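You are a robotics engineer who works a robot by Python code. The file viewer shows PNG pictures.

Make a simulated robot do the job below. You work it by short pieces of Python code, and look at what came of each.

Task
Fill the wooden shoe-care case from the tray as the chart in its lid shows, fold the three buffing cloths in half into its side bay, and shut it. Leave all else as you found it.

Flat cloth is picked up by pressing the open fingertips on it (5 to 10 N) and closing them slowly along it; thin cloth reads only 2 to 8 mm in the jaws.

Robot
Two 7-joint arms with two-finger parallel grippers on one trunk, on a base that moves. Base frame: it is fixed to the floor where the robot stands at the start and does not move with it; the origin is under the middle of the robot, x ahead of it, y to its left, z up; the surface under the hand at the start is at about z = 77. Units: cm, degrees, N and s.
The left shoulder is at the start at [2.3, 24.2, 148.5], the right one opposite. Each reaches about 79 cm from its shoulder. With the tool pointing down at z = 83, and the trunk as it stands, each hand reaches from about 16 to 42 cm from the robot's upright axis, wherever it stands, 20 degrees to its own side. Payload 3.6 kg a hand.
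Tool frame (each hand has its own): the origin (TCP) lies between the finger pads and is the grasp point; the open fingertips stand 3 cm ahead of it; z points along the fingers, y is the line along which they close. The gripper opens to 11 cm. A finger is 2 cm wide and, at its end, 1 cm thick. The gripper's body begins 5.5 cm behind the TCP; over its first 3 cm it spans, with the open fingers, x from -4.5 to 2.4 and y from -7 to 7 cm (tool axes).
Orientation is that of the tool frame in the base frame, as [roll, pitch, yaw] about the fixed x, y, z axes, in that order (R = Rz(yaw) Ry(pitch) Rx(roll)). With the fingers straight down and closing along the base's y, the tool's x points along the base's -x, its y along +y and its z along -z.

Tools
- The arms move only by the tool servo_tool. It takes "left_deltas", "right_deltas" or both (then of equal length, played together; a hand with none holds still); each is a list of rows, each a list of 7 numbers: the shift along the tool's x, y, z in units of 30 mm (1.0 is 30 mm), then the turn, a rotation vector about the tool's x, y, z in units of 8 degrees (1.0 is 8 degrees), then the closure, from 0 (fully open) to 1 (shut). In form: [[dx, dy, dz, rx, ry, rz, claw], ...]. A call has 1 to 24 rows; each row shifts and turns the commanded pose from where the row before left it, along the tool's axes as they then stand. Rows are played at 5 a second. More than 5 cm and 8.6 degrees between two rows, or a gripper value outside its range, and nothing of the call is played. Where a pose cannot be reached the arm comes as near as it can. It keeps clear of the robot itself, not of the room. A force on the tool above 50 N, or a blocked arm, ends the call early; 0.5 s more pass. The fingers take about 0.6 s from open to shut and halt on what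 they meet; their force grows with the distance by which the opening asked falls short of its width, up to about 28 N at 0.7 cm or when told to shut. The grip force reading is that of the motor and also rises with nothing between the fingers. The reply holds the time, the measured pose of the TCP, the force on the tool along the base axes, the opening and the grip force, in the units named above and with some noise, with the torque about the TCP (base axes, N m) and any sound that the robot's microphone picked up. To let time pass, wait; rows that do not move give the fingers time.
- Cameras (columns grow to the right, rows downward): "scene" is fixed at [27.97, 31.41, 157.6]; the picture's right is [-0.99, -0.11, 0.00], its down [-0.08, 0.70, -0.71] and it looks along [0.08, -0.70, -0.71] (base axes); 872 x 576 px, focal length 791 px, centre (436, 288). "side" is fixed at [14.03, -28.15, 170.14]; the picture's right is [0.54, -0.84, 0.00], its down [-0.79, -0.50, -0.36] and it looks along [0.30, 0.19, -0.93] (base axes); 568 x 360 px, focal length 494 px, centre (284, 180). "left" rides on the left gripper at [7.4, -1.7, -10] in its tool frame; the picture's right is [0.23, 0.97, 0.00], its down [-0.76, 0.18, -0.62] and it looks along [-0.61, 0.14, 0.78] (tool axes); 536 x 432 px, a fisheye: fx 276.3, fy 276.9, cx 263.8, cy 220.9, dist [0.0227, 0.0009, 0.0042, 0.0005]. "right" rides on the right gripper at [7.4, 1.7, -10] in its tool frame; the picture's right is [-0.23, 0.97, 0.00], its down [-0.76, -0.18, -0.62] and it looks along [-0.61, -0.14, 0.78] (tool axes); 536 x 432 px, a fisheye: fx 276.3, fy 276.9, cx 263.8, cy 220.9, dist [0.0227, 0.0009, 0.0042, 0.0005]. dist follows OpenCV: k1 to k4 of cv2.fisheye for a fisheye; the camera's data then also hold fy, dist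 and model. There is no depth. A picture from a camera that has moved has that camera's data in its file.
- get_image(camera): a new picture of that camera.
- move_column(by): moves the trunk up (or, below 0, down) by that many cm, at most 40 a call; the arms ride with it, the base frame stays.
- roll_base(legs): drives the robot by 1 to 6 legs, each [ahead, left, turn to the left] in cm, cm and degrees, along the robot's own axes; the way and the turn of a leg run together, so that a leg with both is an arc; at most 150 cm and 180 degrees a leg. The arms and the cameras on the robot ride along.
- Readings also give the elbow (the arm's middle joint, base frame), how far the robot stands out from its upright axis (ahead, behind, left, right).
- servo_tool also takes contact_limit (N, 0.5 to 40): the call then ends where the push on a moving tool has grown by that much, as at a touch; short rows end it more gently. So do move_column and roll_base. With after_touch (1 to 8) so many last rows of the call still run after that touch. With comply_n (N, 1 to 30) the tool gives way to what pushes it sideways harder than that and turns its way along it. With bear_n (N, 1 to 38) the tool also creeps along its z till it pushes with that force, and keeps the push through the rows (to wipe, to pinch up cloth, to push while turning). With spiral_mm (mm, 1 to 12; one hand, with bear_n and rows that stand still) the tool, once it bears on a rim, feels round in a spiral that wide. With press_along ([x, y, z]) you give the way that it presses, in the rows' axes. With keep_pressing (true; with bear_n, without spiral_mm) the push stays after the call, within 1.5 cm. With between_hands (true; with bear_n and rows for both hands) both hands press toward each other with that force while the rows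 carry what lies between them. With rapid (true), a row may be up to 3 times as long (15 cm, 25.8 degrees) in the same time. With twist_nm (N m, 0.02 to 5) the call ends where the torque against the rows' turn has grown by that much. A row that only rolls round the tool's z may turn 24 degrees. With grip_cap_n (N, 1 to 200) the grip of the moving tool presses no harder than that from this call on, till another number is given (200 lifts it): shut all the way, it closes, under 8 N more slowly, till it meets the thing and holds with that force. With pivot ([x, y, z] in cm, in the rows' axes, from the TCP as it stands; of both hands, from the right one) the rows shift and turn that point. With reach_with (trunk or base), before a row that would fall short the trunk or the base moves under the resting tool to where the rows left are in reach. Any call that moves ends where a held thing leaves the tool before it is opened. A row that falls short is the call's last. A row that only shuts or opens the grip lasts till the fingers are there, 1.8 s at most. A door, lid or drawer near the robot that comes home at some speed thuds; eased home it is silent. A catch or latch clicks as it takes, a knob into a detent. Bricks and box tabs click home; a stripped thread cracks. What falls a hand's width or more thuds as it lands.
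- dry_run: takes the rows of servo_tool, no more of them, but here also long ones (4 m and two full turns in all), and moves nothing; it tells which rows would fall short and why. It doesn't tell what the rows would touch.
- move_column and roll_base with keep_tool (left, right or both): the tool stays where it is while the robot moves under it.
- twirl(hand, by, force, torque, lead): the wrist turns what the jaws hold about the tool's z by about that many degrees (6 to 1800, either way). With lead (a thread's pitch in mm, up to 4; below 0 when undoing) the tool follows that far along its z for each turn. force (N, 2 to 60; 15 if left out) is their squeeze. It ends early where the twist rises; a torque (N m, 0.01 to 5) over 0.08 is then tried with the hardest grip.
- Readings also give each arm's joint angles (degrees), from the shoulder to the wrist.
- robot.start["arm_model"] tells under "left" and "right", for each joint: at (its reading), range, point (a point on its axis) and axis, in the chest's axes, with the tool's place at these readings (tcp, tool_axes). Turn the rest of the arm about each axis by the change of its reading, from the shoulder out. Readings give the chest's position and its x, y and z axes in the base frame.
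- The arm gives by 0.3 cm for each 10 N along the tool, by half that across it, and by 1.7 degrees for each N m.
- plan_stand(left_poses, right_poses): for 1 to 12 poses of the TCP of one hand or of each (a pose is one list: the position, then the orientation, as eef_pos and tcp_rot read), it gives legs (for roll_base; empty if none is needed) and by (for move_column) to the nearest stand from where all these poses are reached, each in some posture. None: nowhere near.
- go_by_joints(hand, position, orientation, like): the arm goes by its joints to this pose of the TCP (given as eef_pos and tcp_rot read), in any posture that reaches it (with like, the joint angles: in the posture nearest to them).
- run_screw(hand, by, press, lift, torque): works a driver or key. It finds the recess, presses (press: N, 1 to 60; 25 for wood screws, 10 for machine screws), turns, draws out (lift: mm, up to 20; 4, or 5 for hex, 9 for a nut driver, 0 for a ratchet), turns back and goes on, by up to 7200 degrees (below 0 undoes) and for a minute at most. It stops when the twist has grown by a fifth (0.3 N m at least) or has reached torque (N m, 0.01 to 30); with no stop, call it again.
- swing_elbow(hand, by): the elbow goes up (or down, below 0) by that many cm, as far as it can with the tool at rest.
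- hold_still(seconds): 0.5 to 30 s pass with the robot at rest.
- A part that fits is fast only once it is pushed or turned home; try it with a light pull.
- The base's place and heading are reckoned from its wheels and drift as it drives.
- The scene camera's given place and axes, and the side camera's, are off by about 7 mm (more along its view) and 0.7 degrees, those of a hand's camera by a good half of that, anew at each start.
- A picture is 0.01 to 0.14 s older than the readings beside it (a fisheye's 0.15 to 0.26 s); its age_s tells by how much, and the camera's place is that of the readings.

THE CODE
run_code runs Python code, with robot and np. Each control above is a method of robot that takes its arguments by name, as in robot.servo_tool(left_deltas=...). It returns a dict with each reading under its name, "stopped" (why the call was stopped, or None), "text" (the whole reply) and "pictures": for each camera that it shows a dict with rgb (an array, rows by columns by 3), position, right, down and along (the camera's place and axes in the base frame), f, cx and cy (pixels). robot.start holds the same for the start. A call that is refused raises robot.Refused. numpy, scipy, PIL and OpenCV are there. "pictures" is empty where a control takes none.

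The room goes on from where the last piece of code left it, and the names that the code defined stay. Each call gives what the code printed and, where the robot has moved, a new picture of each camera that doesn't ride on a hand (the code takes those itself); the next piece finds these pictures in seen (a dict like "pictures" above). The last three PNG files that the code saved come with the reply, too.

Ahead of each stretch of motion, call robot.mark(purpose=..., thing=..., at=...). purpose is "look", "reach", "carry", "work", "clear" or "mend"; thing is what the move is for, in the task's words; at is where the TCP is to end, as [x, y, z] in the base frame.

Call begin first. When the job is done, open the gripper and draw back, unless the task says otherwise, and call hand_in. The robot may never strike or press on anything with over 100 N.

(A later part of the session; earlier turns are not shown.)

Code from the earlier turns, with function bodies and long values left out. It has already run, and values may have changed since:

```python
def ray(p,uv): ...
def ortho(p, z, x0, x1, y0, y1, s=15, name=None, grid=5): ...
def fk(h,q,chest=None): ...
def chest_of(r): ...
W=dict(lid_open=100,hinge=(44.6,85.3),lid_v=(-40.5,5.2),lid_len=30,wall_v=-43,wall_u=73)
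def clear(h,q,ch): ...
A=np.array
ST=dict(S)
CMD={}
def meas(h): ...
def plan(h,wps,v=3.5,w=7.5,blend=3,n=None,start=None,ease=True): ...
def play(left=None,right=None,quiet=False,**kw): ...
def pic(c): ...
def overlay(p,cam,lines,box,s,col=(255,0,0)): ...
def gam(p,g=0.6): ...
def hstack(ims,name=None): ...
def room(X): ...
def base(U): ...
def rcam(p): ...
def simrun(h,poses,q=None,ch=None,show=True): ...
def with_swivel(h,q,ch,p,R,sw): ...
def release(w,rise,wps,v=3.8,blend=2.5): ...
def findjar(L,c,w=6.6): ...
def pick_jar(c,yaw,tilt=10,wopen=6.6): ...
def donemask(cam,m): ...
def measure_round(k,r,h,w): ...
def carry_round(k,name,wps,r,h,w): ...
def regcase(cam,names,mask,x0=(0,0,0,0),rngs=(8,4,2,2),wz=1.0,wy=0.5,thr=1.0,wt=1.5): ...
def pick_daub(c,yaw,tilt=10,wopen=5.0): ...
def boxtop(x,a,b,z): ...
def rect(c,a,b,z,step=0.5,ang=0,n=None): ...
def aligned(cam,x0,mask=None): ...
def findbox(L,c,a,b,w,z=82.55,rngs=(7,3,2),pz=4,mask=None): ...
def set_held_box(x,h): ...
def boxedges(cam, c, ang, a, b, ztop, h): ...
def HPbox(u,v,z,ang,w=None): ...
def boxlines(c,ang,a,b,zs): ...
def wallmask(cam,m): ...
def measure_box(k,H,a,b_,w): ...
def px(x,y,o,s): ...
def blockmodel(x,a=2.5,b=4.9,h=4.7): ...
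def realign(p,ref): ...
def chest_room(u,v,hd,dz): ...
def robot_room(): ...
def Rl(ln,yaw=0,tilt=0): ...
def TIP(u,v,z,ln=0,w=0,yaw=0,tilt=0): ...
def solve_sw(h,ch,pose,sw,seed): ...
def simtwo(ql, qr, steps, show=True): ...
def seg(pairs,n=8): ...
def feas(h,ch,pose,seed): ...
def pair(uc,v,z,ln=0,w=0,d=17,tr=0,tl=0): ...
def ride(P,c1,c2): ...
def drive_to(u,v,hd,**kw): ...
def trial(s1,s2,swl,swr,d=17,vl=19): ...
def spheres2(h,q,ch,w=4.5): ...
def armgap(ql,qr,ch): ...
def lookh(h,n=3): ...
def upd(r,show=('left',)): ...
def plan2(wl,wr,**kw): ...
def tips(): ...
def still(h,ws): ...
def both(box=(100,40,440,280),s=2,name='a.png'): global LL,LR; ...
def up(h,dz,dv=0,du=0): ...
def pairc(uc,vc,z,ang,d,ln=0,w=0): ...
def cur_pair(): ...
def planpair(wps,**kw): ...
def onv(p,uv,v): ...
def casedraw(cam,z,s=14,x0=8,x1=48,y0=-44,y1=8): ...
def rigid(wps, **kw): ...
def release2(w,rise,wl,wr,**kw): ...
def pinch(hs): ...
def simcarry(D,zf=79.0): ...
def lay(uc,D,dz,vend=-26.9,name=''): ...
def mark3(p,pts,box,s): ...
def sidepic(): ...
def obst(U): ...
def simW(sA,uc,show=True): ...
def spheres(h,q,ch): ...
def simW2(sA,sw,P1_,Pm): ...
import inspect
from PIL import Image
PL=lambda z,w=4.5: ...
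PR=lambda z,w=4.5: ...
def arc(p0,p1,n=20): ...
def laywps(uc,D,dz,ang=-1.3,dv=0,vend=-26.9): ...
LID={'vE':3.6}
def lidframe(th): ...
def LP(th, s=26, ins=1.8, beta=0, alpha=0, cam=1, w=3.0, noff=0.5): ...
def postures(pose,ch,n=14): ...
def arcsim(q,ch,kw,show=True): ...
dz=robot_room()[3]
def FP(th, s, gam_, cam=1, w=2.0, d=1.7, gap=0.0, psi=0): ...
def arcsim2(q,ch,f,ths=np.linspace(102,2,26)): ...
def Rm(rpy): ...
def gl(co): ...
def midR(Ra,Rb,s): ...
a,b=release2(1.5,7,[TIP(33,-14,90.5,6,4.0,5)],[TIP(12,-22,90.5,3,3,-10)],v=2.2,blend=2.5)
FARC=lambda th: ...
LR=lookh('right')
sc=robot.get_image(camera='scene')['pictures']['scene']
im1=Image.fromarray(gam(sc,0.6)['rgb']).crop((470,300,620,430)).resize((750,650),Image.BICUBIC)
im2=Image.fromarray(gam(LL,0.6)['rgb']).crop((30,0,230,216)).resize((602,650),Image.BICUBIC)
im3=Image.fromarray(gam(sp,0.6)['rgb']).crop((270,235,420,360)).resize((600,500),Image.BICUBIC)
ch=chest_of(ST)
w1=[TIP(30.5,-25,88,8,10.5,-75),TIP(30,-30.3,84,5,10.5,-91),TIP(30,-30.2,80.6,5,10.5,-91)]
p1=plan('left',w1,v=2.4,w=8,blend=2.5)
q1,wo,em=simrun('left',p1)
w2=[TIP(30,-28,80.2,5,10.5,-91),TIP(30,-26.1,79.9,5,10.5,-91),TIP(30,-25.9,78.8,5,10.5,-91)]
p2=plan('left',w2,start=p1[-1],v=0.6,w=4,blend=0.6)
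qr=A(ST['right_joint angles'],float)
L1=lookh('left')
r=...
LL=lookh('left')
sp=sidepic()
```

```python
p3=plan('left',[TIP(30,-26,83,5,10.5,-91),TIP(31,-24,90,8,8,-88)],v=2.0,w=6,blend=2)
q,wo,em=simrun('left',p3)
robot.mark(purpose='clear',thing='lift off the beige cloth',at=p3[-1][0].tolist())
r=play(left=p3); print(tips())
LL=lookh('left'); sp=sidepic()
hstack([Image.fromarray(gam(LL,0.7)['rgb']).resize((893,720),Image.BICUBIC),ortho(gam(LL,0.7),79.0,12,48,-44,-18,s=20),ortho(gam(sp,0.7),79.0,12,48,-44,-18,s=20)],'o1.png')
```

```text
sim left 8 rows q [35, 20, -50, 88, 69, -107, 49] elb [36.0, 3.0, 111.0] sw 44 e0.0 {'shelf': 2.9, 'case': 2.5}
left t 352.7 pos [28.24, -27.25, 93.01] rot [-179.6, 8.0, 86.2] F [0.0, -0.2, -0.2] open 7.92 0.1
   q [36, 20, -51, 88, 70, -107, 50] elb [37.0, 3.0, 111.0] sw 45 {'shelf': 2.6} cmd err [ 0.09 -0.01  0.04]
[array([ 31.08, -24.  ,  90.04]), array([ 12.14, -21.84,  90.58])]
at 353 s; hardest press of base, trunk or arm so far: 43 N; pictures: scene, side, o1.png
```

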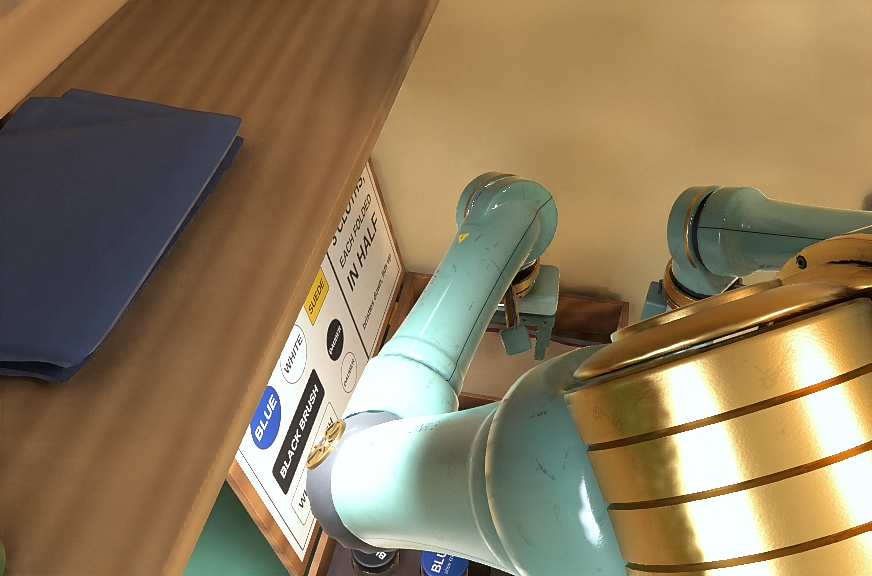

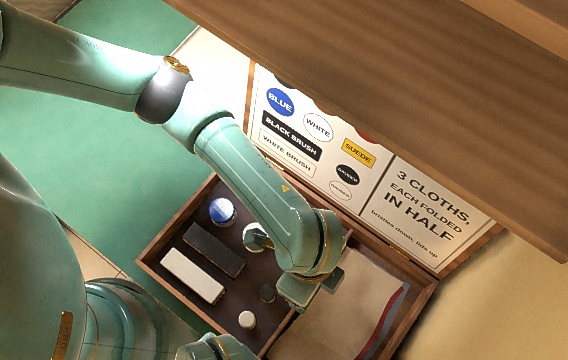

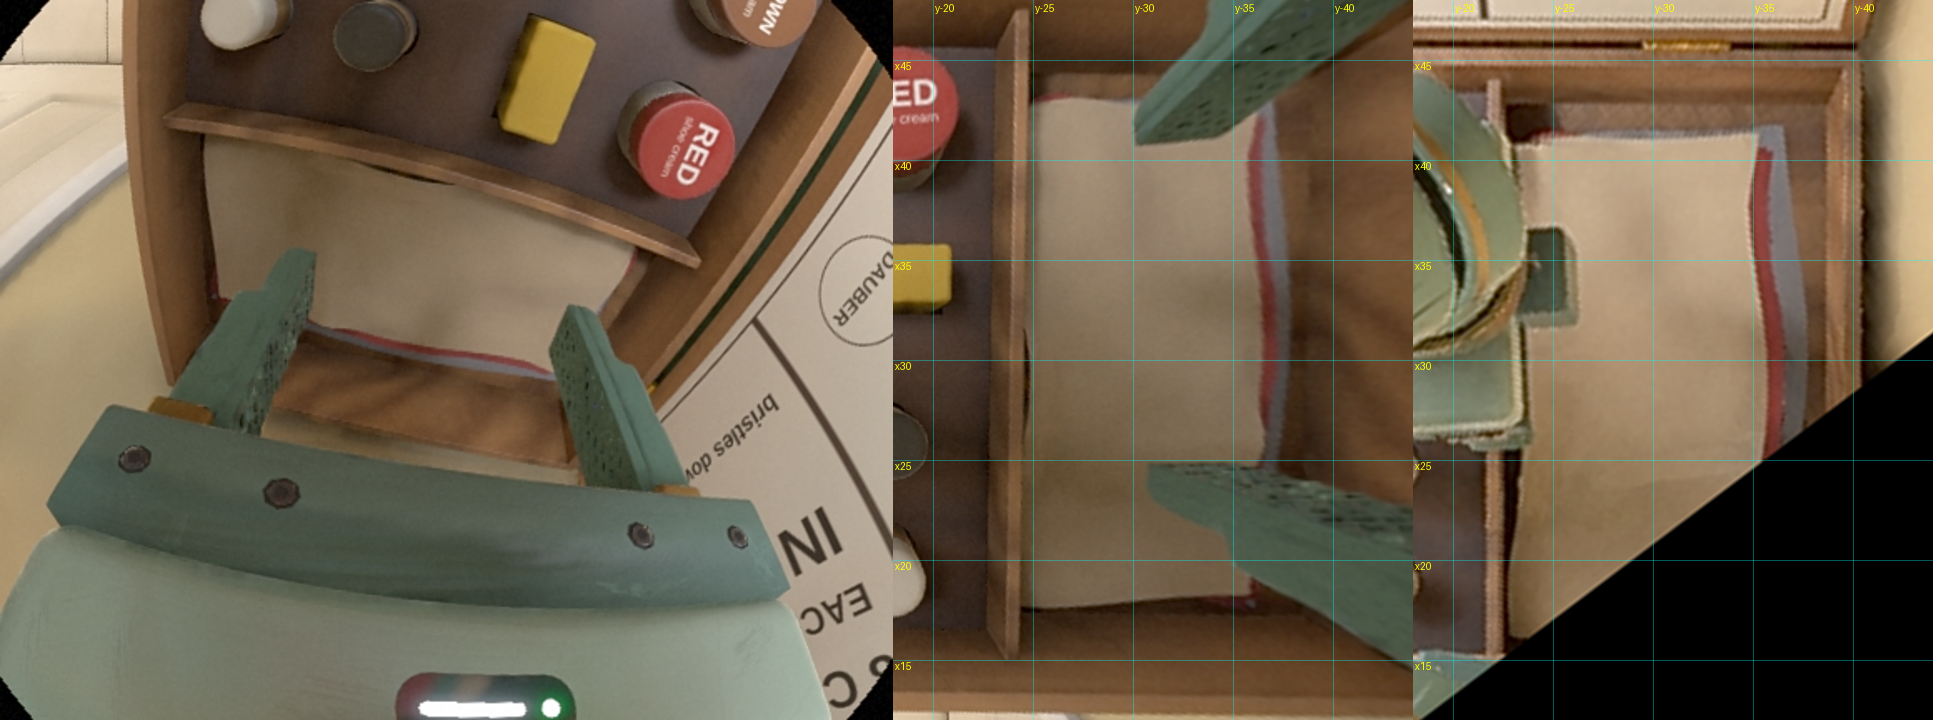

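```python
ql=A(ST['left_joint angles'],float); qr=A(ST['right_joint angles'],float)
FARC=lambda th,**k:FP(th,np.interp(th,[45,85],[25,21]),np.interp(th,[10,60],[38,20]),-1,**k)
for STAND in [(-8.5,12,-42),(-8,12,-38),(-7,11,-35)]:
    for p in arc(robot_room(),STAND,4):
        c=chest_room(*p,dz); P=ride((CMD['left'],CMD['right']),chest_room(*robot_room()),c)
        print(np.round(p,1),{k:v for k,v in clear('left',ql,c).items() if v<7},{k:v for k,v in clear('right',qr,c).items() if v<9},[room(x[0]+3*x[1][:,2]).round(1).tolist() for x in P])
    g=FP(102,21,20,-1,5.0,d=-4,gap=2.0)
    for tipm,sm in (([40,5,96],0.5),([41,6,99],0.7)):
        Rmid=midR(P[0][1],g[1],sm); m_=(base(tipm)-3*Rmid[:,2],Rmid,g[2])
        pl=plan('left',[m_,g],start=P[0],v=3,w=7,blend=5); pr=plan('right',[TIP(3,-18,91,0,3,-10)],start=P[1],n=len(pl))
        q3,q4,o=simtwo(ql,qr,[('toedge',pl,pr,c)])
        qs,wo,em=arcsim2(q3,c,FARC); print('      arc',len(pl),qs[0].round().tolist(),qs[-1].round().tolist(),'e%.1f'%em,{k:v for k,v in wo.items() if v<5})
```

```text
[ -3.1   8.7 -58.5] {'shelf': 2.7} {'wallR': 8.6} [[31.0, -24.0, 90.0], [12.0, -22.0, 90.5]]
[ -4.8  10.  -53. ] {'shelf': 4.4} {'wallR': 8.7} [[32.3, -19.3, 90.0], [13.2, -19.2, 90.5]]
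[ -6.6  11.1 -47.5] {'shelf': 6.6} {} [[33.1, -14.6, 90.0], [14.1, -16.2, 90.5]]
[ -8.5  12.  -42. ] {} {} [[33.5, -9.7, 90.0], [14.7, -13.2, 90.5]]
   toedge L [-7, 59, 2, 97, 138, -52, -50] sw73 {'shelf': 0.2} R [28, 37, -63, 121, 80, -120, 77] sw54 {} e0.0/0.0 gap8.4
      arc 13 [7.0, 54.0, -11.0, 92.0, 131.0, -48.0, -48.0] [-21.0, 35.0, -30.0, 114.0, 38.0, -28.0, -103.0] e0.0 {'shelf': 4.4, 'lid': 4.9}
   toedge L [-7, 60, 1, 97, 139, -51, -51] sw74 {'shelf': 0.7} R [28, 37, -63, 121, 80, -120, 77] sw54 {} e0.0/0.0 gap8.4
      arc 13 [7.0, 55.0, -12.0, 92.0, 132.0, -48.0, -48.0] [-21.0, 35.0, -31.0, 114.0, 37.0, -27.0, -101.0] e0.0 {'shelf': 4.2, 'lid': 4.9}
[ -3.1   8.7 -58.5] {'shelf': 2.7} {'wallR': 8.6} [[31.0, -24.0, 90.0], [12.0, -22.0, 90.5]]
[ -4.6  10.  -51.7] {'shelf': 4.4} {'wallR': 8.5} [[33.2, -18.4, 90.0], [14.1, -18.7, 90.5]]
[ -6.2  11.1 -44.8] {'shelf': 6.7, 'lid': 6.5} {'wallR': 8.8} [[34.6, -12.7, 90.0], [15.7, -15.2, 90.5]]
[ -8.  12. -38.] {'lid': 6.0} {} [[35.4, -6.7, 90.0], [16.9, -11.5, 90.5]]
   toedge L [4, 55, -6, 95, 133, -55, -45] sw67 {'shelf': 3.5} R [25, 41, -62, 125, 78, -118, 79] sw57 {'wallR': 3.1} e0.0/0.0 gap8.6
      arc 12 [14.0, 49.0, -16.0, 90.0, 126.0, -52.0, -43.0] [-17.0, 34.0, -34.0, 113.0, 41.0, -30.0, -104.0] e0.0 {'lid': 4.9}
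   toedge L [4, 56, -7, 95, 134, -54, -46] sw68 {'shelf': 3.9} R [25, 41, -62, 125, 78, -118, 79] sw57 {'wallR': 3.1} e0.0/0.0 gap8.6
      arc 12 [14.0, 50.0, -17.0, 90.0, 127.0, -52.0, -44.0] [-17.0, 35.0, -35.0, 113.0, 40.0, -30.0, -103.0] e0.0 {'lid': 4.9}
[ -3.1   8.7 -58.5] {'shelf': 2.7} {'wallR': 8.6} [[31.0, -24.0, 90.0], [12.0, -22.0, 90.5]]
[ -4.3   9.7 -50.7] {'shelf': 4.2, 'lid': 6.9} {'wallR': 8.0} [[34.0, -18.1, 90.0], [14.9, -18.7, 90.5]]
[ -5.6  10.4 -42.8] {'shelf': 6.5, 'lid': 5.1} {'wallR': 7.9} [[36.1, -11.9, 90.0], [17.2, -15.1, 90.5]]
[ -7.  11. -35.] {'lid': 4.3} {'wallR': 8.3} [[37.3, -5.4, 90.0], [19.1, -11.2, 90.5]]
   toedge L [7, 54, -9, 96, 132, -57, -44] sw65 {'lid': 3.6} R [22, 45, -62, 129, 76, -116, 83] sw58 {'wallR': 1.1} e0.0/0.0 gap8.8
      arc 11 [16.0, 47.0, -18.0, 90.0, 124.0, -54.0, -42.0] [-17.0, 34.0, -36.0, 113.0, 43.0, -31.0, -107.0] e0.0 {'lid': 4.9}
   toedge L [7, 54, -10, 96, 132, -56, -44] sw66 {'lid': 3.3} R [22, 45, -62, 129, 76, -116, 83] sw58 {'wallR': 1.1} e0.0/0.0 gap8.6
      arc 12 [17.0, 48.0, -19.0, 90.0, 125.0, -54.0, -43.0] [-16.0, 34.0, -36.0, 113.0, 42.0, -31.0, -106.0] e0.0 {'lid': 4.9}
at 353 s; hardest press of base, trunk or arm so far: 43 N; pictures: none, as the robot has not moved
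```

```python
for STAND in [(-10.5,13,-42),(-10.5,13,-38),(-10.5,13,-34),(-12,14,-38)]:
    c=chest_room(*STAND,dz); P=ride((CMD['left'],CMD['right']),chest_room(*robot_room()),c)
    print(STAND,[room(x[0]+3*x[1][:,2]).round(1).tolist() for x in P])
    g=FP(102,21,20,-1,5.0,d=-4,gap=2.0)
    for tipm,sm in (([41,5,98],0.6),):
        Rmid=midR(P[0][1],g[1],sm); m_=(base(tipm)-3*Rmid[:,2],Rmid,g[2])
        pl=plan('left',[m_,g],start=P[0],v=3,w=7,blend=5); pr=plan('right',[TIP(5,-16,91,0,3,0)],start=P[1],n=len(pl))
        q3,q4,o=simtwo(ql,qr,[('toedge',pl,pr,c)]); print('      ',o[0][0]['shelf'],o[0][0]['lid'],o[0][1]['wallR'],room(fk('left',q3,c)[2][3]).round())
        qs,wo,em=arcsim2(q3,c,FARC); print('      arc',len(pl),qs[0].round().tolist(),qs[-1].round().tolist(),'e%.1f'%em,{k:v for k,v in wo.items() if v<7})
```

```text
(-10.5, 13, -42) [[31.5, -8.7, 90.0], [12.7, -12.2, 90.5]]
   toedge L [1, 56, -1, 92, 136, -56, -47] sw68 {'shelf': 3.2} R [32, 30, -65, 115, 81, -122, 69] sw51 {} e0.0/0.0 gap8.5
       3.2 4.7 6.5 [ 27.  46. 118.]
      arc 12 [12.0, 51.0, -12.0, 87.0, 129.0, -54.0, -46.0] [-19.0, 34.0, -29.0, 112.0, 45.0, -30.0, -107.0] e0.0 {'shelf': 6.0, 'lid': 4.9, 'case': 6.0}
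(-10.5, 13, -38) [[32.9, -5.7, 90.0], [14.4, -10.5, 90.5]]
   toedge L [11, 52, -7, 89, 132, -61, -43] sw61 {} R [30, 34, -64, 118, 81, -121, 71] sw53 {} e0.0/0.0 gap8.8
       5.7 5.0 5.0 [ 27.  45. 116.]
      arc 11 [20.0, 45.0, -15.0, 83.0, 125.0, -59.0, -43.0] [-14.0, 32.0, -31.0, 110.0, 49.0, -33.0, -110.0] e0.0 {'shelf': 6.5, 'lid': 4.9, 'case': 6.0}
(-10.5, 13, -34) [[34.1, -2.7, 90.0], [16.0, -8.7, 90.5]]
   toedge L [19, 46, -12, 85, 128, -65, -40] sw55 {} R [28, 38, -62, 121, 80, -119, 73] sw55 {'wallR': 3.6} e0.0/0.0 gap8.8
       5.7 5.3 3.6 [ 26.  44. 115.]
      arc 11 [26.0, 39.0, -18.0, 79.0, 122.0, -63.0, -41.0] [-11.0, 30.0, -33.0, 108.0, 53.0, -37.0, -114.0] e0.0 {'shelf': 6.5, 'lid': 4.9, 'case': 6.0}
(-12, 14, -38) [[31.4, -4.7, 90.0], [12.9, -9.5, 90.5]]
   toedge L [16, 49, -8, 84, 130, -64, -42] sw57 {} R [32, 32, -63, 115, 82, -120, 69] sw53 {} e0.0/0.0 gap8.6
       5.7 5.7 6.0 [ 26.  45. 115.]
      arc 12 [24.0, 42.0, -15.0, 78.0, 124.0, -62.0, -42.0] [-12.0, 31.0, -30.0, 108.0, 53.0, -36.0, -112.0] e0.0 {'shelf': 6.5, 'lid': 4.9, 'case': 6.0}
at 353 s; hardest press of base, trunk or arm so far: 43 N; pictures: none, as the robot has not moved
```

```python
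robot.mark(purpose='reach',thing='left edge of the case lid',at=base([33,-4.5,93]).tolist())
r=drive_to(-11,13.3,-37.5); print(r['stopped'],tips())
LL=lookh('left'); LR=lookh('right'); sp=sidepic()
hstack([Image.fromarray(gam(LL,0.8)['rgb']),Image.fromarray(gam(LR,0.8)['rgb'])],'hands.png')
hstack([casedraw(LL,85),casedraw(LR,85)],'o1.png')
Image.fromarray(gam(sp,0.8)['rgb']).resize((1420,900),Image.BICUBIC).save('a.png')
```

```text
base [-10.9  13.5 -36.7 -13.2] t 354.5
None [array([32.64, -4.51, 90.02]), array([14.25, -9.45, 90.57])]
at 355 s; hardest press of base, trunk or arm so far: 43 N; pictures: scene, side, hands.png, o1.png, a.png
```

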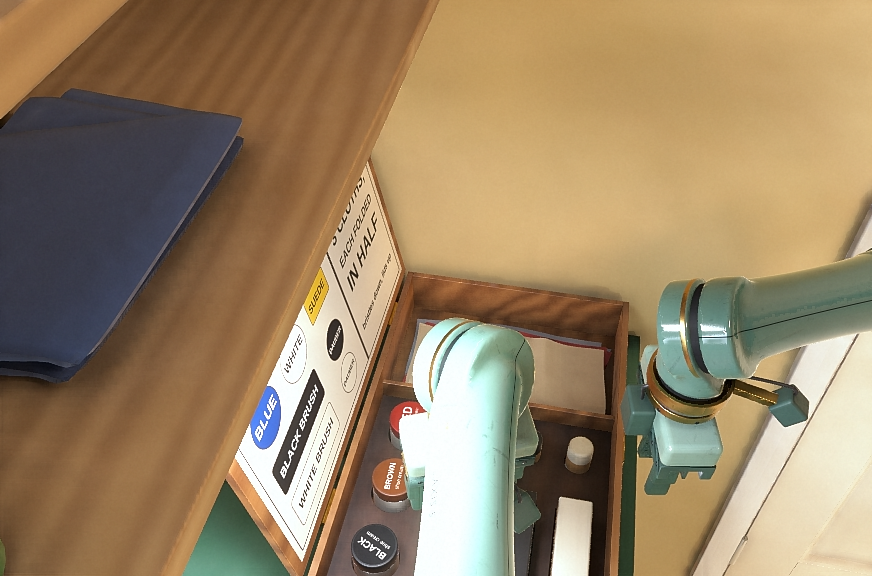

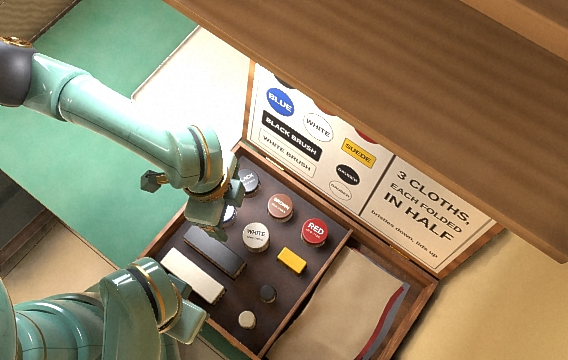

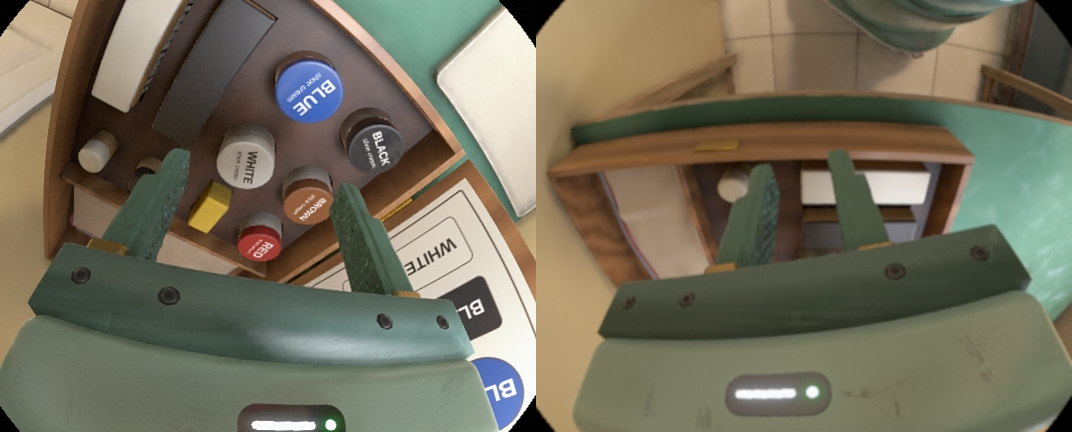

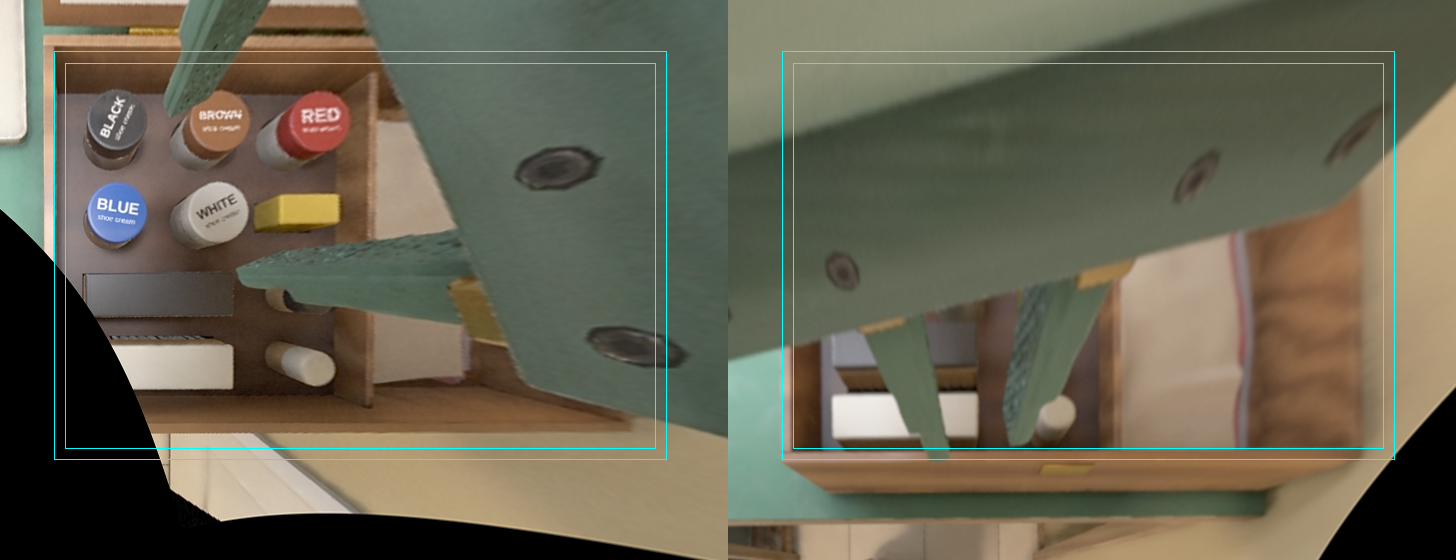

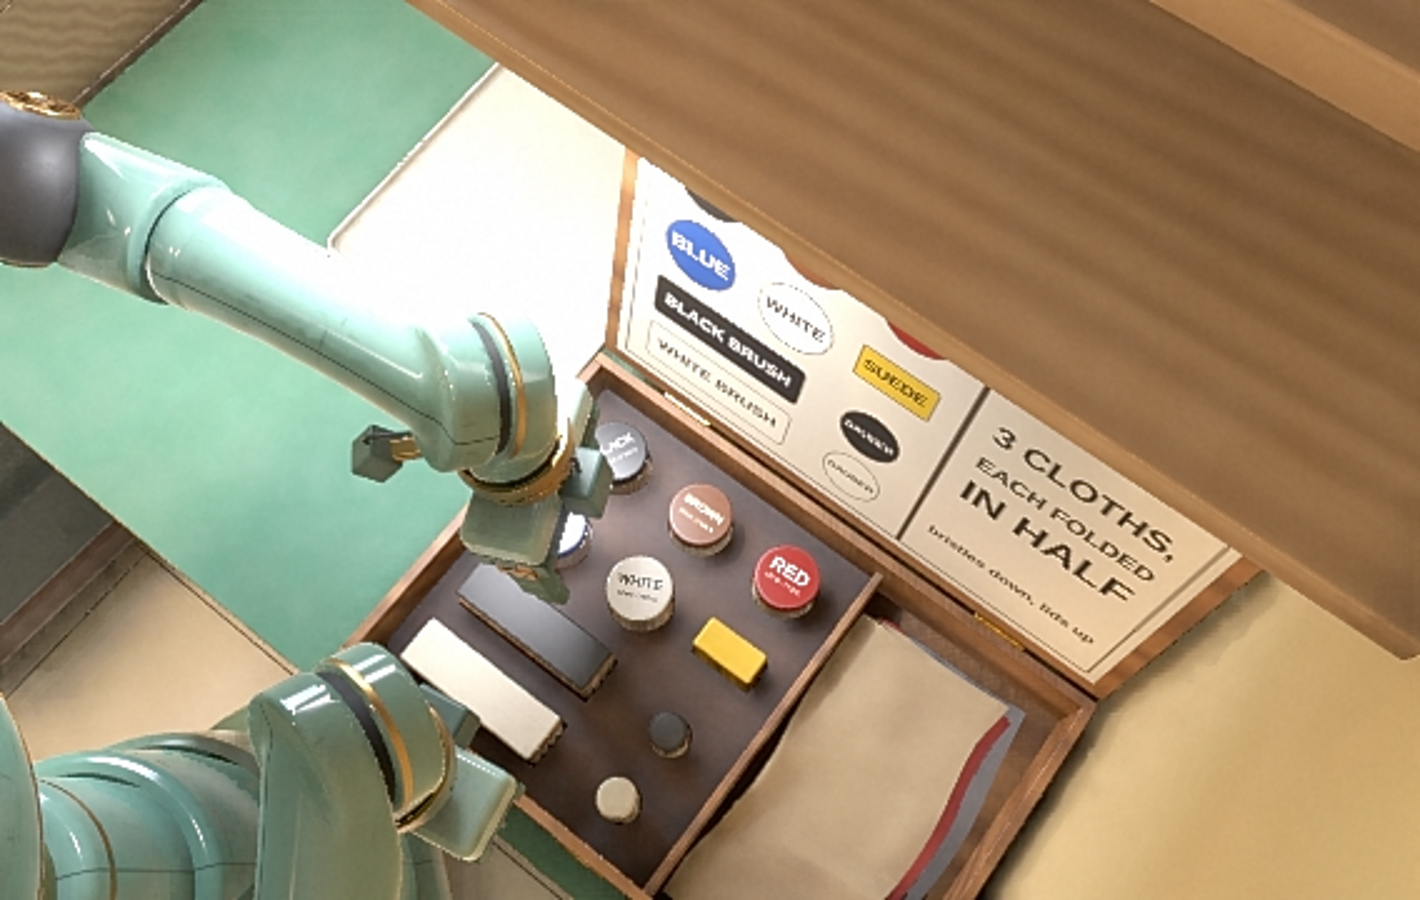

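```python
W['hinge']=(45.7,85.4); LID['vE']=4.95; W['lid_v']=(-39,5.0)
ql=A(ST['left_joint angles'],float); qr=A(ST['right_joint angles'],float); ch=chest_of(ST)
g=FP(102,21,20,-1,5.5,d=-3.5,gap=2.25)
Rmid=midR(CMD['left'][1],g[1],0.6); m_=(base([41,7.5,98])-3*Rmid[:,2],Rmid,g[2])
pl=plan('left',[m_,g],v=2.8,w=7,blend=5); pr=plan('right',[TIP(5,-15,91,0,3,5)],n=len(pl))
q3,q4,o=simtwo(ql,qr,[('toedge',pl,pr,ch)]); print(o)
def fingerclear(P):
    m=99
    for p,R,c in P:
        w=11*(1-c); pts=A([p+R@[x,s*(w/2+t),z] for x in(-1,1) for s in(1,-1) for t in(0,1.2) for z in(3,0,-3)])
        m=min(m,obst(room(pts))['lid'].min())
    return m
print(fingerclear(pl),len(pl))
if o[0][0]['shelf']>3 and o[0][0]['lid']>2 and fingerclear(pl)>1.5 and o[0][1]['wallR']>2:
    robot.mark(purpose='reach',thing='left edge of the case lid',at=g[0].tolist())
    r=play(left=pl,right=pr); print(tips())
    LL=lookh('left')
    Image.fromarray(gam(LL,0.8)['rgb']).resize((1072,864),Image.BICUBIC).save('a.png')
```

```text
toedge L [16, 49, -9, 82, 132, -66, -43] sw57 {} R [30, 33, -64, 117, 81, -120, 67] sw53 {} e0.0/0.0 gap8.4
[({'shelf': 6.0, 'lid': 6.3, 'wallR': 34.1, 'wallB': 15.4, 'case': 13.1, 'table': 21.4, 'cabinet': 19.2, 'chest': 11.0}, {'shelf': 20.5, 'lid': 29.5, 'wallR': 5.3, 'wallB': 53.5, 'case': 13.3, 'table': 21.5, 'cabinet': 65.0, 'chest': 8.6}, [np.float64(0.008572532994087707), np.float64(0.015819706905905482)], 8.401486199537537)]
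2.7932228841321765 13
left t 358.3 pos [51.22, 5.33, 107.98] rot [-149.1, 66.3, 117.3] F [-0.3, -0.3, -0.2] open 5.63 0.1
   q [16, 48, -8, 82, 131, -67, -42] elb [30.0, 41.0, 115.0] sw 55 {} cmd err [ 0.15  0.01 -0.08]
right t 358.3 pos [3.11, -16.15, 93.96] rot [-180.0, 0.0, 179.1] F [0.0, -0.1, 0.5] open 2.95 0.2
   q [31, 34, -65, 118, 81, -120, 68] elb [-24.0, -27.0, 112.0] sw 54 {'wallR': 5.1} cmd err [-0.03 -0.04 -0.04]
[array([ 50.7 ,   8.31, 106.95]), array([  4.98, -15.05,  90.96])]
at 358 s; hardest press of base, trunk or arm so far: 43 N; pictures: scene, side, a.png
```

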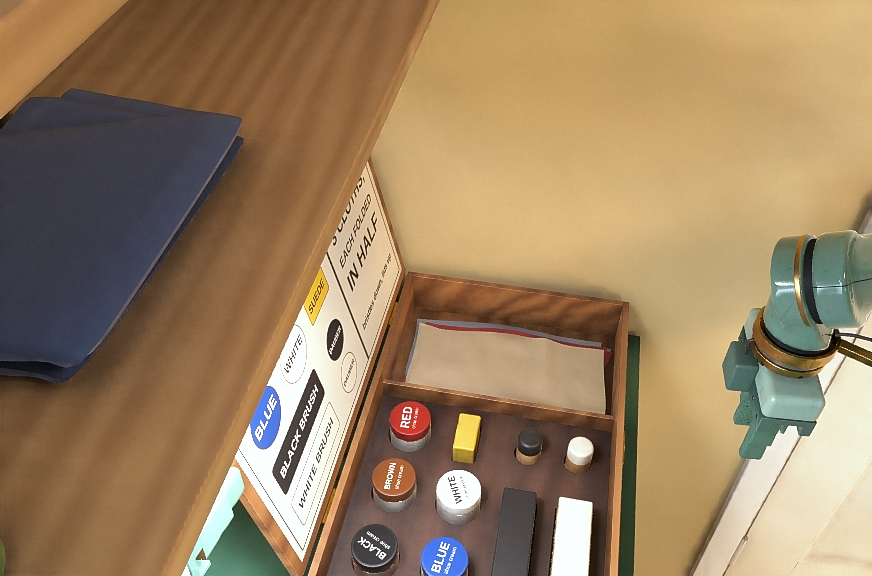

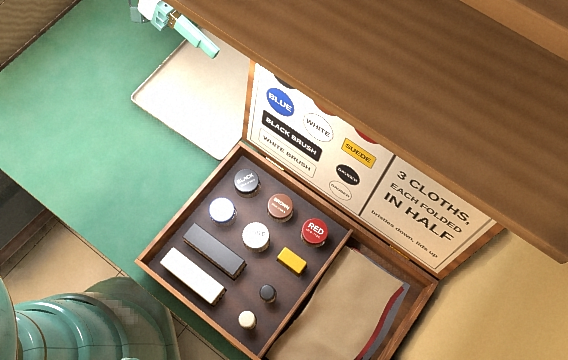

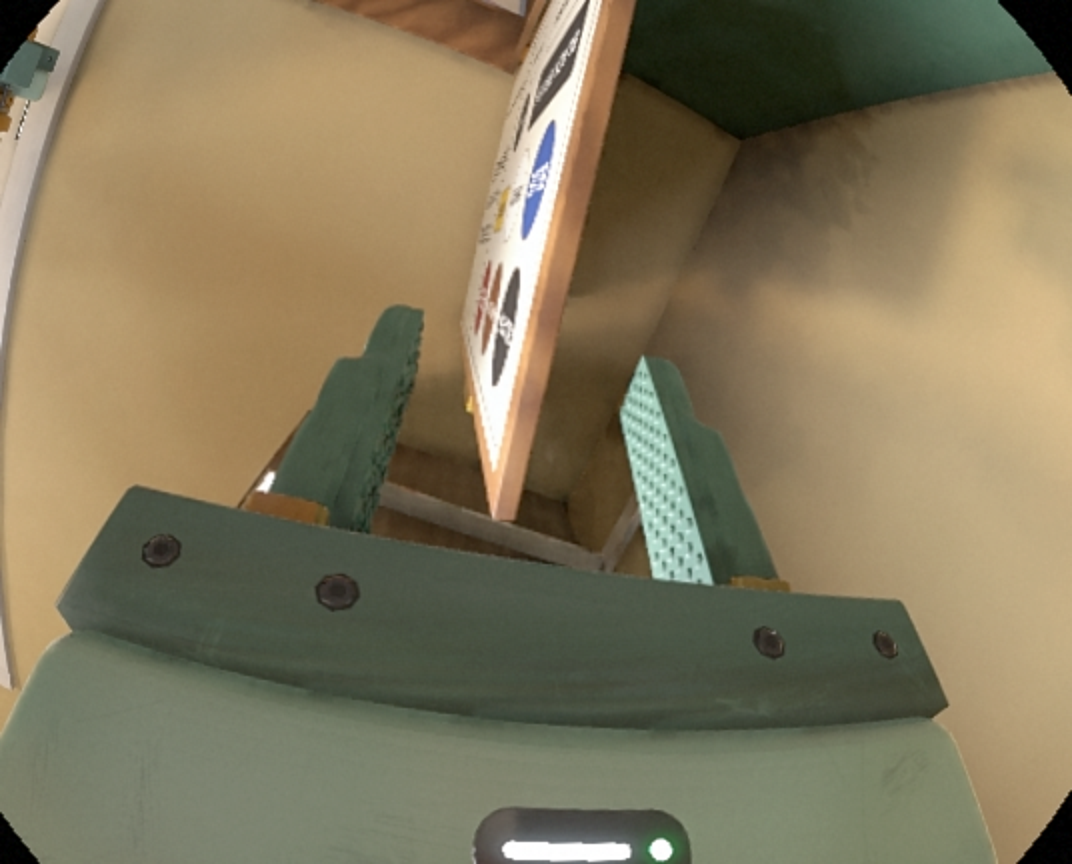

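```python
def onv(cam,uv,v):
    d=ray(cam,uv); return cam['position']+d*(v-cam['position'][1])/d[1]
print(LL['position'].round(2))
for v in (4.5,4.95,5.4):
    I=A([onv(LL,A(p)/2-0.25,v) for p in[(494,518),(540,280),(607,0)]]); O=A([onv(LL,A(p)/2-0.25,v) for p in[(514,520),(569,280),(636,0)]])
    print(v,I.round(2).tolist(),O.round(2).tolist())
    k=np.polyfit(I[:,2],I[:,0],1); print('  angle',90+np.degrees(np.arctan(k[0])),'u at z85.4',np.polyval(k,85.4),'len',np.hypot(I[0,0]-np.polyval(k,85.4),I[0,2]-85.4))
im=Image.fromarray(gam(LL,0.8)['rgb']).crop((200,100,320,280)).resize((720,1080),Image.BICUBIC); im.save('a.png')
```

```text
[ 47.44  22.89 105.  ]
4.5 [[52.78, 4.5, 113.31], [50.74, 4.5, 104.71], [48.7, 4.5, 94.64]] [[53.53, 4.5, 113.13], [51.64, 4.5, 104.31], [49.58, 4.5, 94.07]]
  angle 102.303757023764 u at z85.4 46.63532691171942 len 28.58129286262635
4.95 [[52.65, 4.95, 113.11], [50.66, 4.95, 104.72], [48.67, 4.95, 94.9]] [[53.38, 4.95, 112.93], [51.54, 4.95, 104.32], [49.53, 4.95, 94.34]]
  angle 102.30375702376412 u at z85.4 46.55033009955409 len 28.37275277842156
5.4 [[52.52, 5.4, 112.91], [50.58, 5.4, 104.73], [48.64, 5.4, 95.15]] [[53.23, 5.4, 112.73], [51.44, 5.4, 104.34], [49.48, 5.4, 94.6]]
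  angle 102.30375702376406 u at z85.4 46.46533328738875 len 28.164212725479693
at 358 s; hardest press of base, trunk or arm so far: 43 N; pictures: a.png
```

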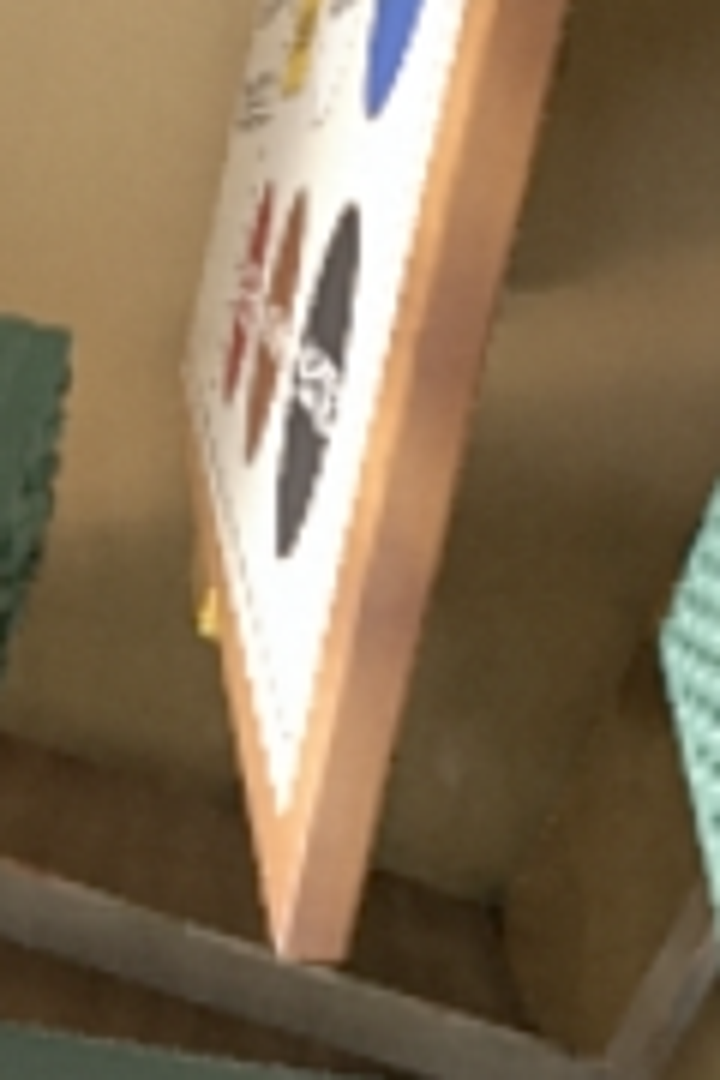

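```python
W['hinge']=(46.45,85.1)
def SA(th): return float(np.interp(th,[40,90],[25.5,21.3]))
def GA(th): return float(np.interp(th,[10,60],[38,20]))
def LA(th,d=2.2,margin=0.7,gap=None,s=None,g=None):
    g=GA(th) if g is None else g; r,n=lidframe(th); z=A([0,-np.cos(np.radians(g)),-np.sin(np.radians(g))])
    be=np.arcsin(-z@n); al=np.arcsin(abs(z@r)); de=d*np.cos(al)+np.sin(al)
    w=0.9/np.cos(be)+de*abs(np.tan(be))+margin
    if gap is None: gap=float(np.interp(th,[70,95],[0.0,0.45]))
    return FP(th,SA(th) if s is None else s,g,-1,w=w,d=d,gap=gap)
pin=plan('left',[FP(102.3,21.3,20,-1,4.5,d=0.5,gap=1.9),FP(102.3,21.3,20,-1,3.2,d=2.2,gap=1.3)],v=1.6,w=5,blend=1)
psw=plan('left',[LA(102.3,gap=0.6)]+[LA(t_) for t_ in(99,95,91,88)],start=pin[-1],v=0.6,w=3,blend=0.5)
q,wo,em=simrun('left',pin); print(fingerclear(pin),len(pin),len(psw),[round(11*(1-p[2]),1) for p in psw])
robot.mark(purpose='reach',thing='left edge of the case lid',at=pin[-1][0].tolist())
r=play(left=pin); 
if not r['stopped']:
    robot.mark(purpose='work',thing='swing the case lid shut',at=psw[-1][0].tolist())
    r=play(left=psw,contact_limit=9); print(r['text'][:600])
print(tips())
LL=lookh('left'); sp=sidepic()
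hstack([Image.fromarray(gam(LL,0.8)['rgb']).resize((893,720),Image.BICUBIC),Image.fromarray(sp['rgb']).crop((200,0,568,240)).resize((1104,720),Image.BICUBIC)],'a.png')
```

```text
sim left 6 rows q [24, 41, -14, 76, 124, -65, -42] elb [31.0, 36.0, 114.0] sw 49 e0.0 {'lid': 5.0}
0.7973565404385445 6 11 [1.8, 1.8, 1.7, 1.7, 1.7, 1.7, 1.6, 1.6, 1.6, 1.6, 1.6]
left t 359.9 pos [51.35, -0.06, 106.06] rot [-147.9, 66.2, 118.6] F [-0.1, 0.0, -0.1] open 3.23 0.0
   q [24, 41, -14, 76, 125, -66, -42] elb [31.0, 36.0, 114.0] sw 49 {'lid': 5.1} cmd err [ 0.1   0.04 -0.06]
left t 362.5 pos [46.33, 0.39, 106.81] rot [175.0, 69.7, 78.9] F [0.3, 0.0, -0.3] open 1.74 0.2
   q [14, 42, -10, 91, 118, -60, -50] elb [28.0, 39.0, 113.0] sw 50 {'lid': 5.4} cmd err [ 0.14  0.01 -0.04]
time_s: 362.5
left_eef_pos: [46.33, 0.39, 106.81]
left_tcp_rot: [175.0, 69.7, 78.9]
left_contact_force: [0.3, 0.0, -0.3]
left_moment: [-0.01, 0.01, -0.03]
left_opening: 1.74
left_finger_force: 0.2
left_joint angles: [13.6, 42.0, -9.8, 91.3, 117.5, -59.8, -50.3]
left_elbow: [28.3, 39.21, 112.7]
right_eef_pos: [3.1, -16.15, 93.96]
right_tcp_rot: [-180.0, 0.0, 179.1]
right_contact_force: [0.0, 0.1, 0.3]
right_moment: [-0.01, 0.0, 0.01]
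right_opening: 2.95
right_finger_force: 0.1
right_joint angles: [30.8, 33.9, -65.1, 117.5, 80.8, -119.7, 67.8]
right_elbow: [-23.61, -27.19, 111.7]
left joints all
[array([ 46.33,   2.91, 105.77]), array([  4.97, -15.05,  90.96])]
at 363 s; hardest press of base, trunk or arm so far: 43 N; pictures: scene, side, a.png
```

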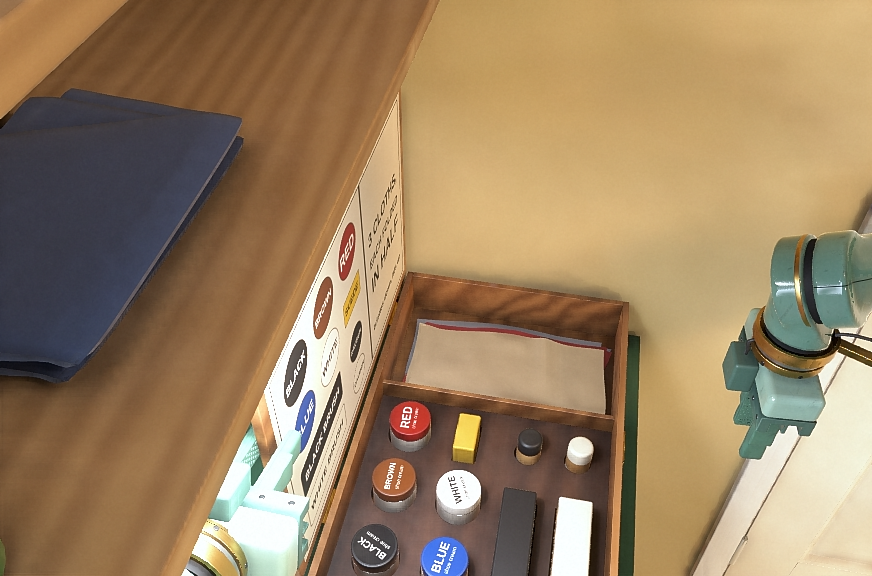

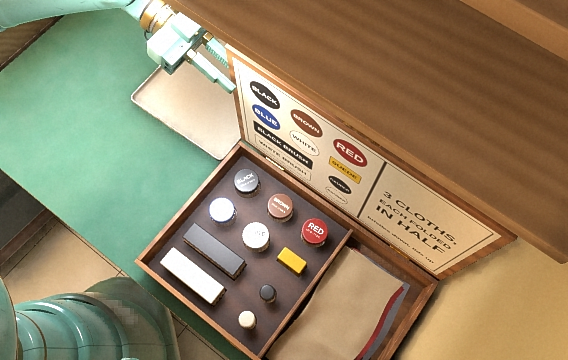

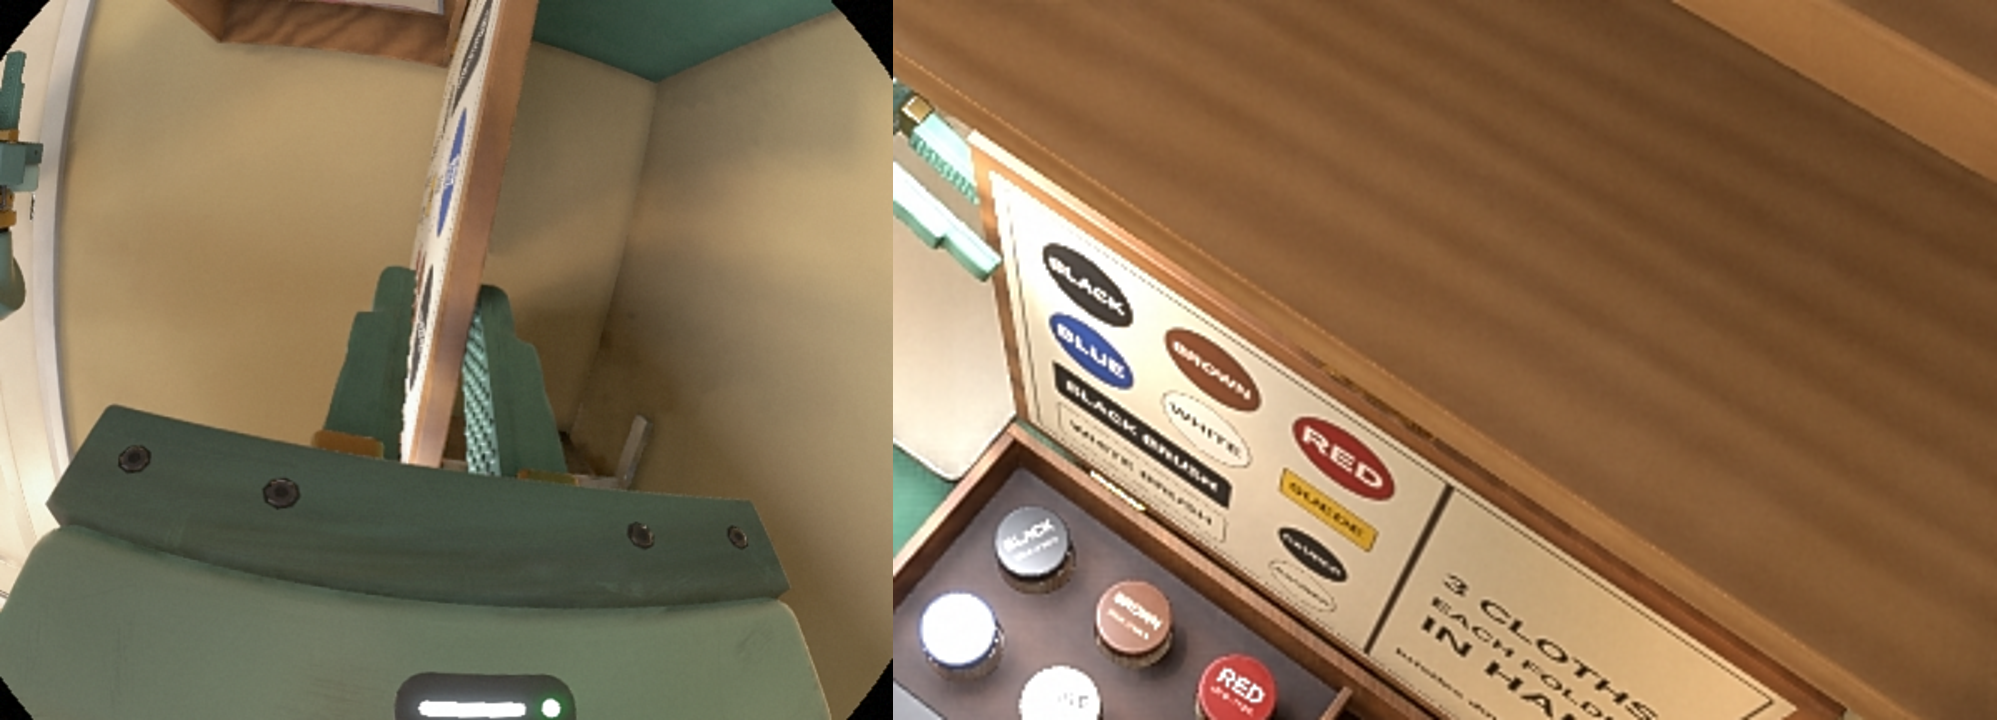

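```python
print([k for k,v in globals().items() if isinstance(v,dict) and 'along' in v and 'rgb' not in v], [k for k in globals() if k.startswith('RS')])
sc=rcam(pic('scene'))
p,R=meas('left'); w_=ST['left_opening']
def fingerlines(p,R,w_):
    out=[]
    for s in(1,-1):
        c=[room(p+R@[x,s*(w_/2+t),3]) for x,t in((-0.8,0),(0.8,0),(0.8,0.8),(-0.8,0.8),(-0.8,0))]; out.append(c)
        for x in(-0.9,0.9): out.append([room(p+R@[x,s*w_/2,z]) for z in(3,-3)])
    return out
def lidlines(th,vE,hinge=None,Ln=29):
    h=hinge or W['hinge']; r,n=lidframe(th); E=A([h[0],vE,h[1]])
    return [[E,E+r*Ln,E+r*Ln+[0,-43.7,0],E+[0,-43.7,0]],[E+n*0.9,E+n*0.9+r*Ln,E+r*Ln]]
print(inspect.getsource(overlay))
L=fingerlines(p,R,w_)+lidlines(88,4.95)
hstack([overlay(sp,sp,L,(170,20,290,160),7),overlay(sc,sc,L,(220,380,360,576),5)],'a.png')
```

```text
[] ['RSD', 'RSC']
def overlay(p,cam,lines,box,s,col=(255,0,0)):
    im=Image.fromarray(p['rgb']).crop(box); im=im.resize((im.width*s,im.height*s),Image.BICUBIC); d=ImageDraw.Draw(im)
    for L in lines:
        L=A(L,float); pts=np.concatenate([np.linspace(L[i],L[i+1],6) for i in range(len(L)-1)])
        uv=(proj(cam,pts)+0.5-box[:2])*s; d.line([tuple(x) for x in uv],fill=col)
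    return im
at 363 s; hardest press of base, trunk or arm so far: 43 N; pictures: a.png
```

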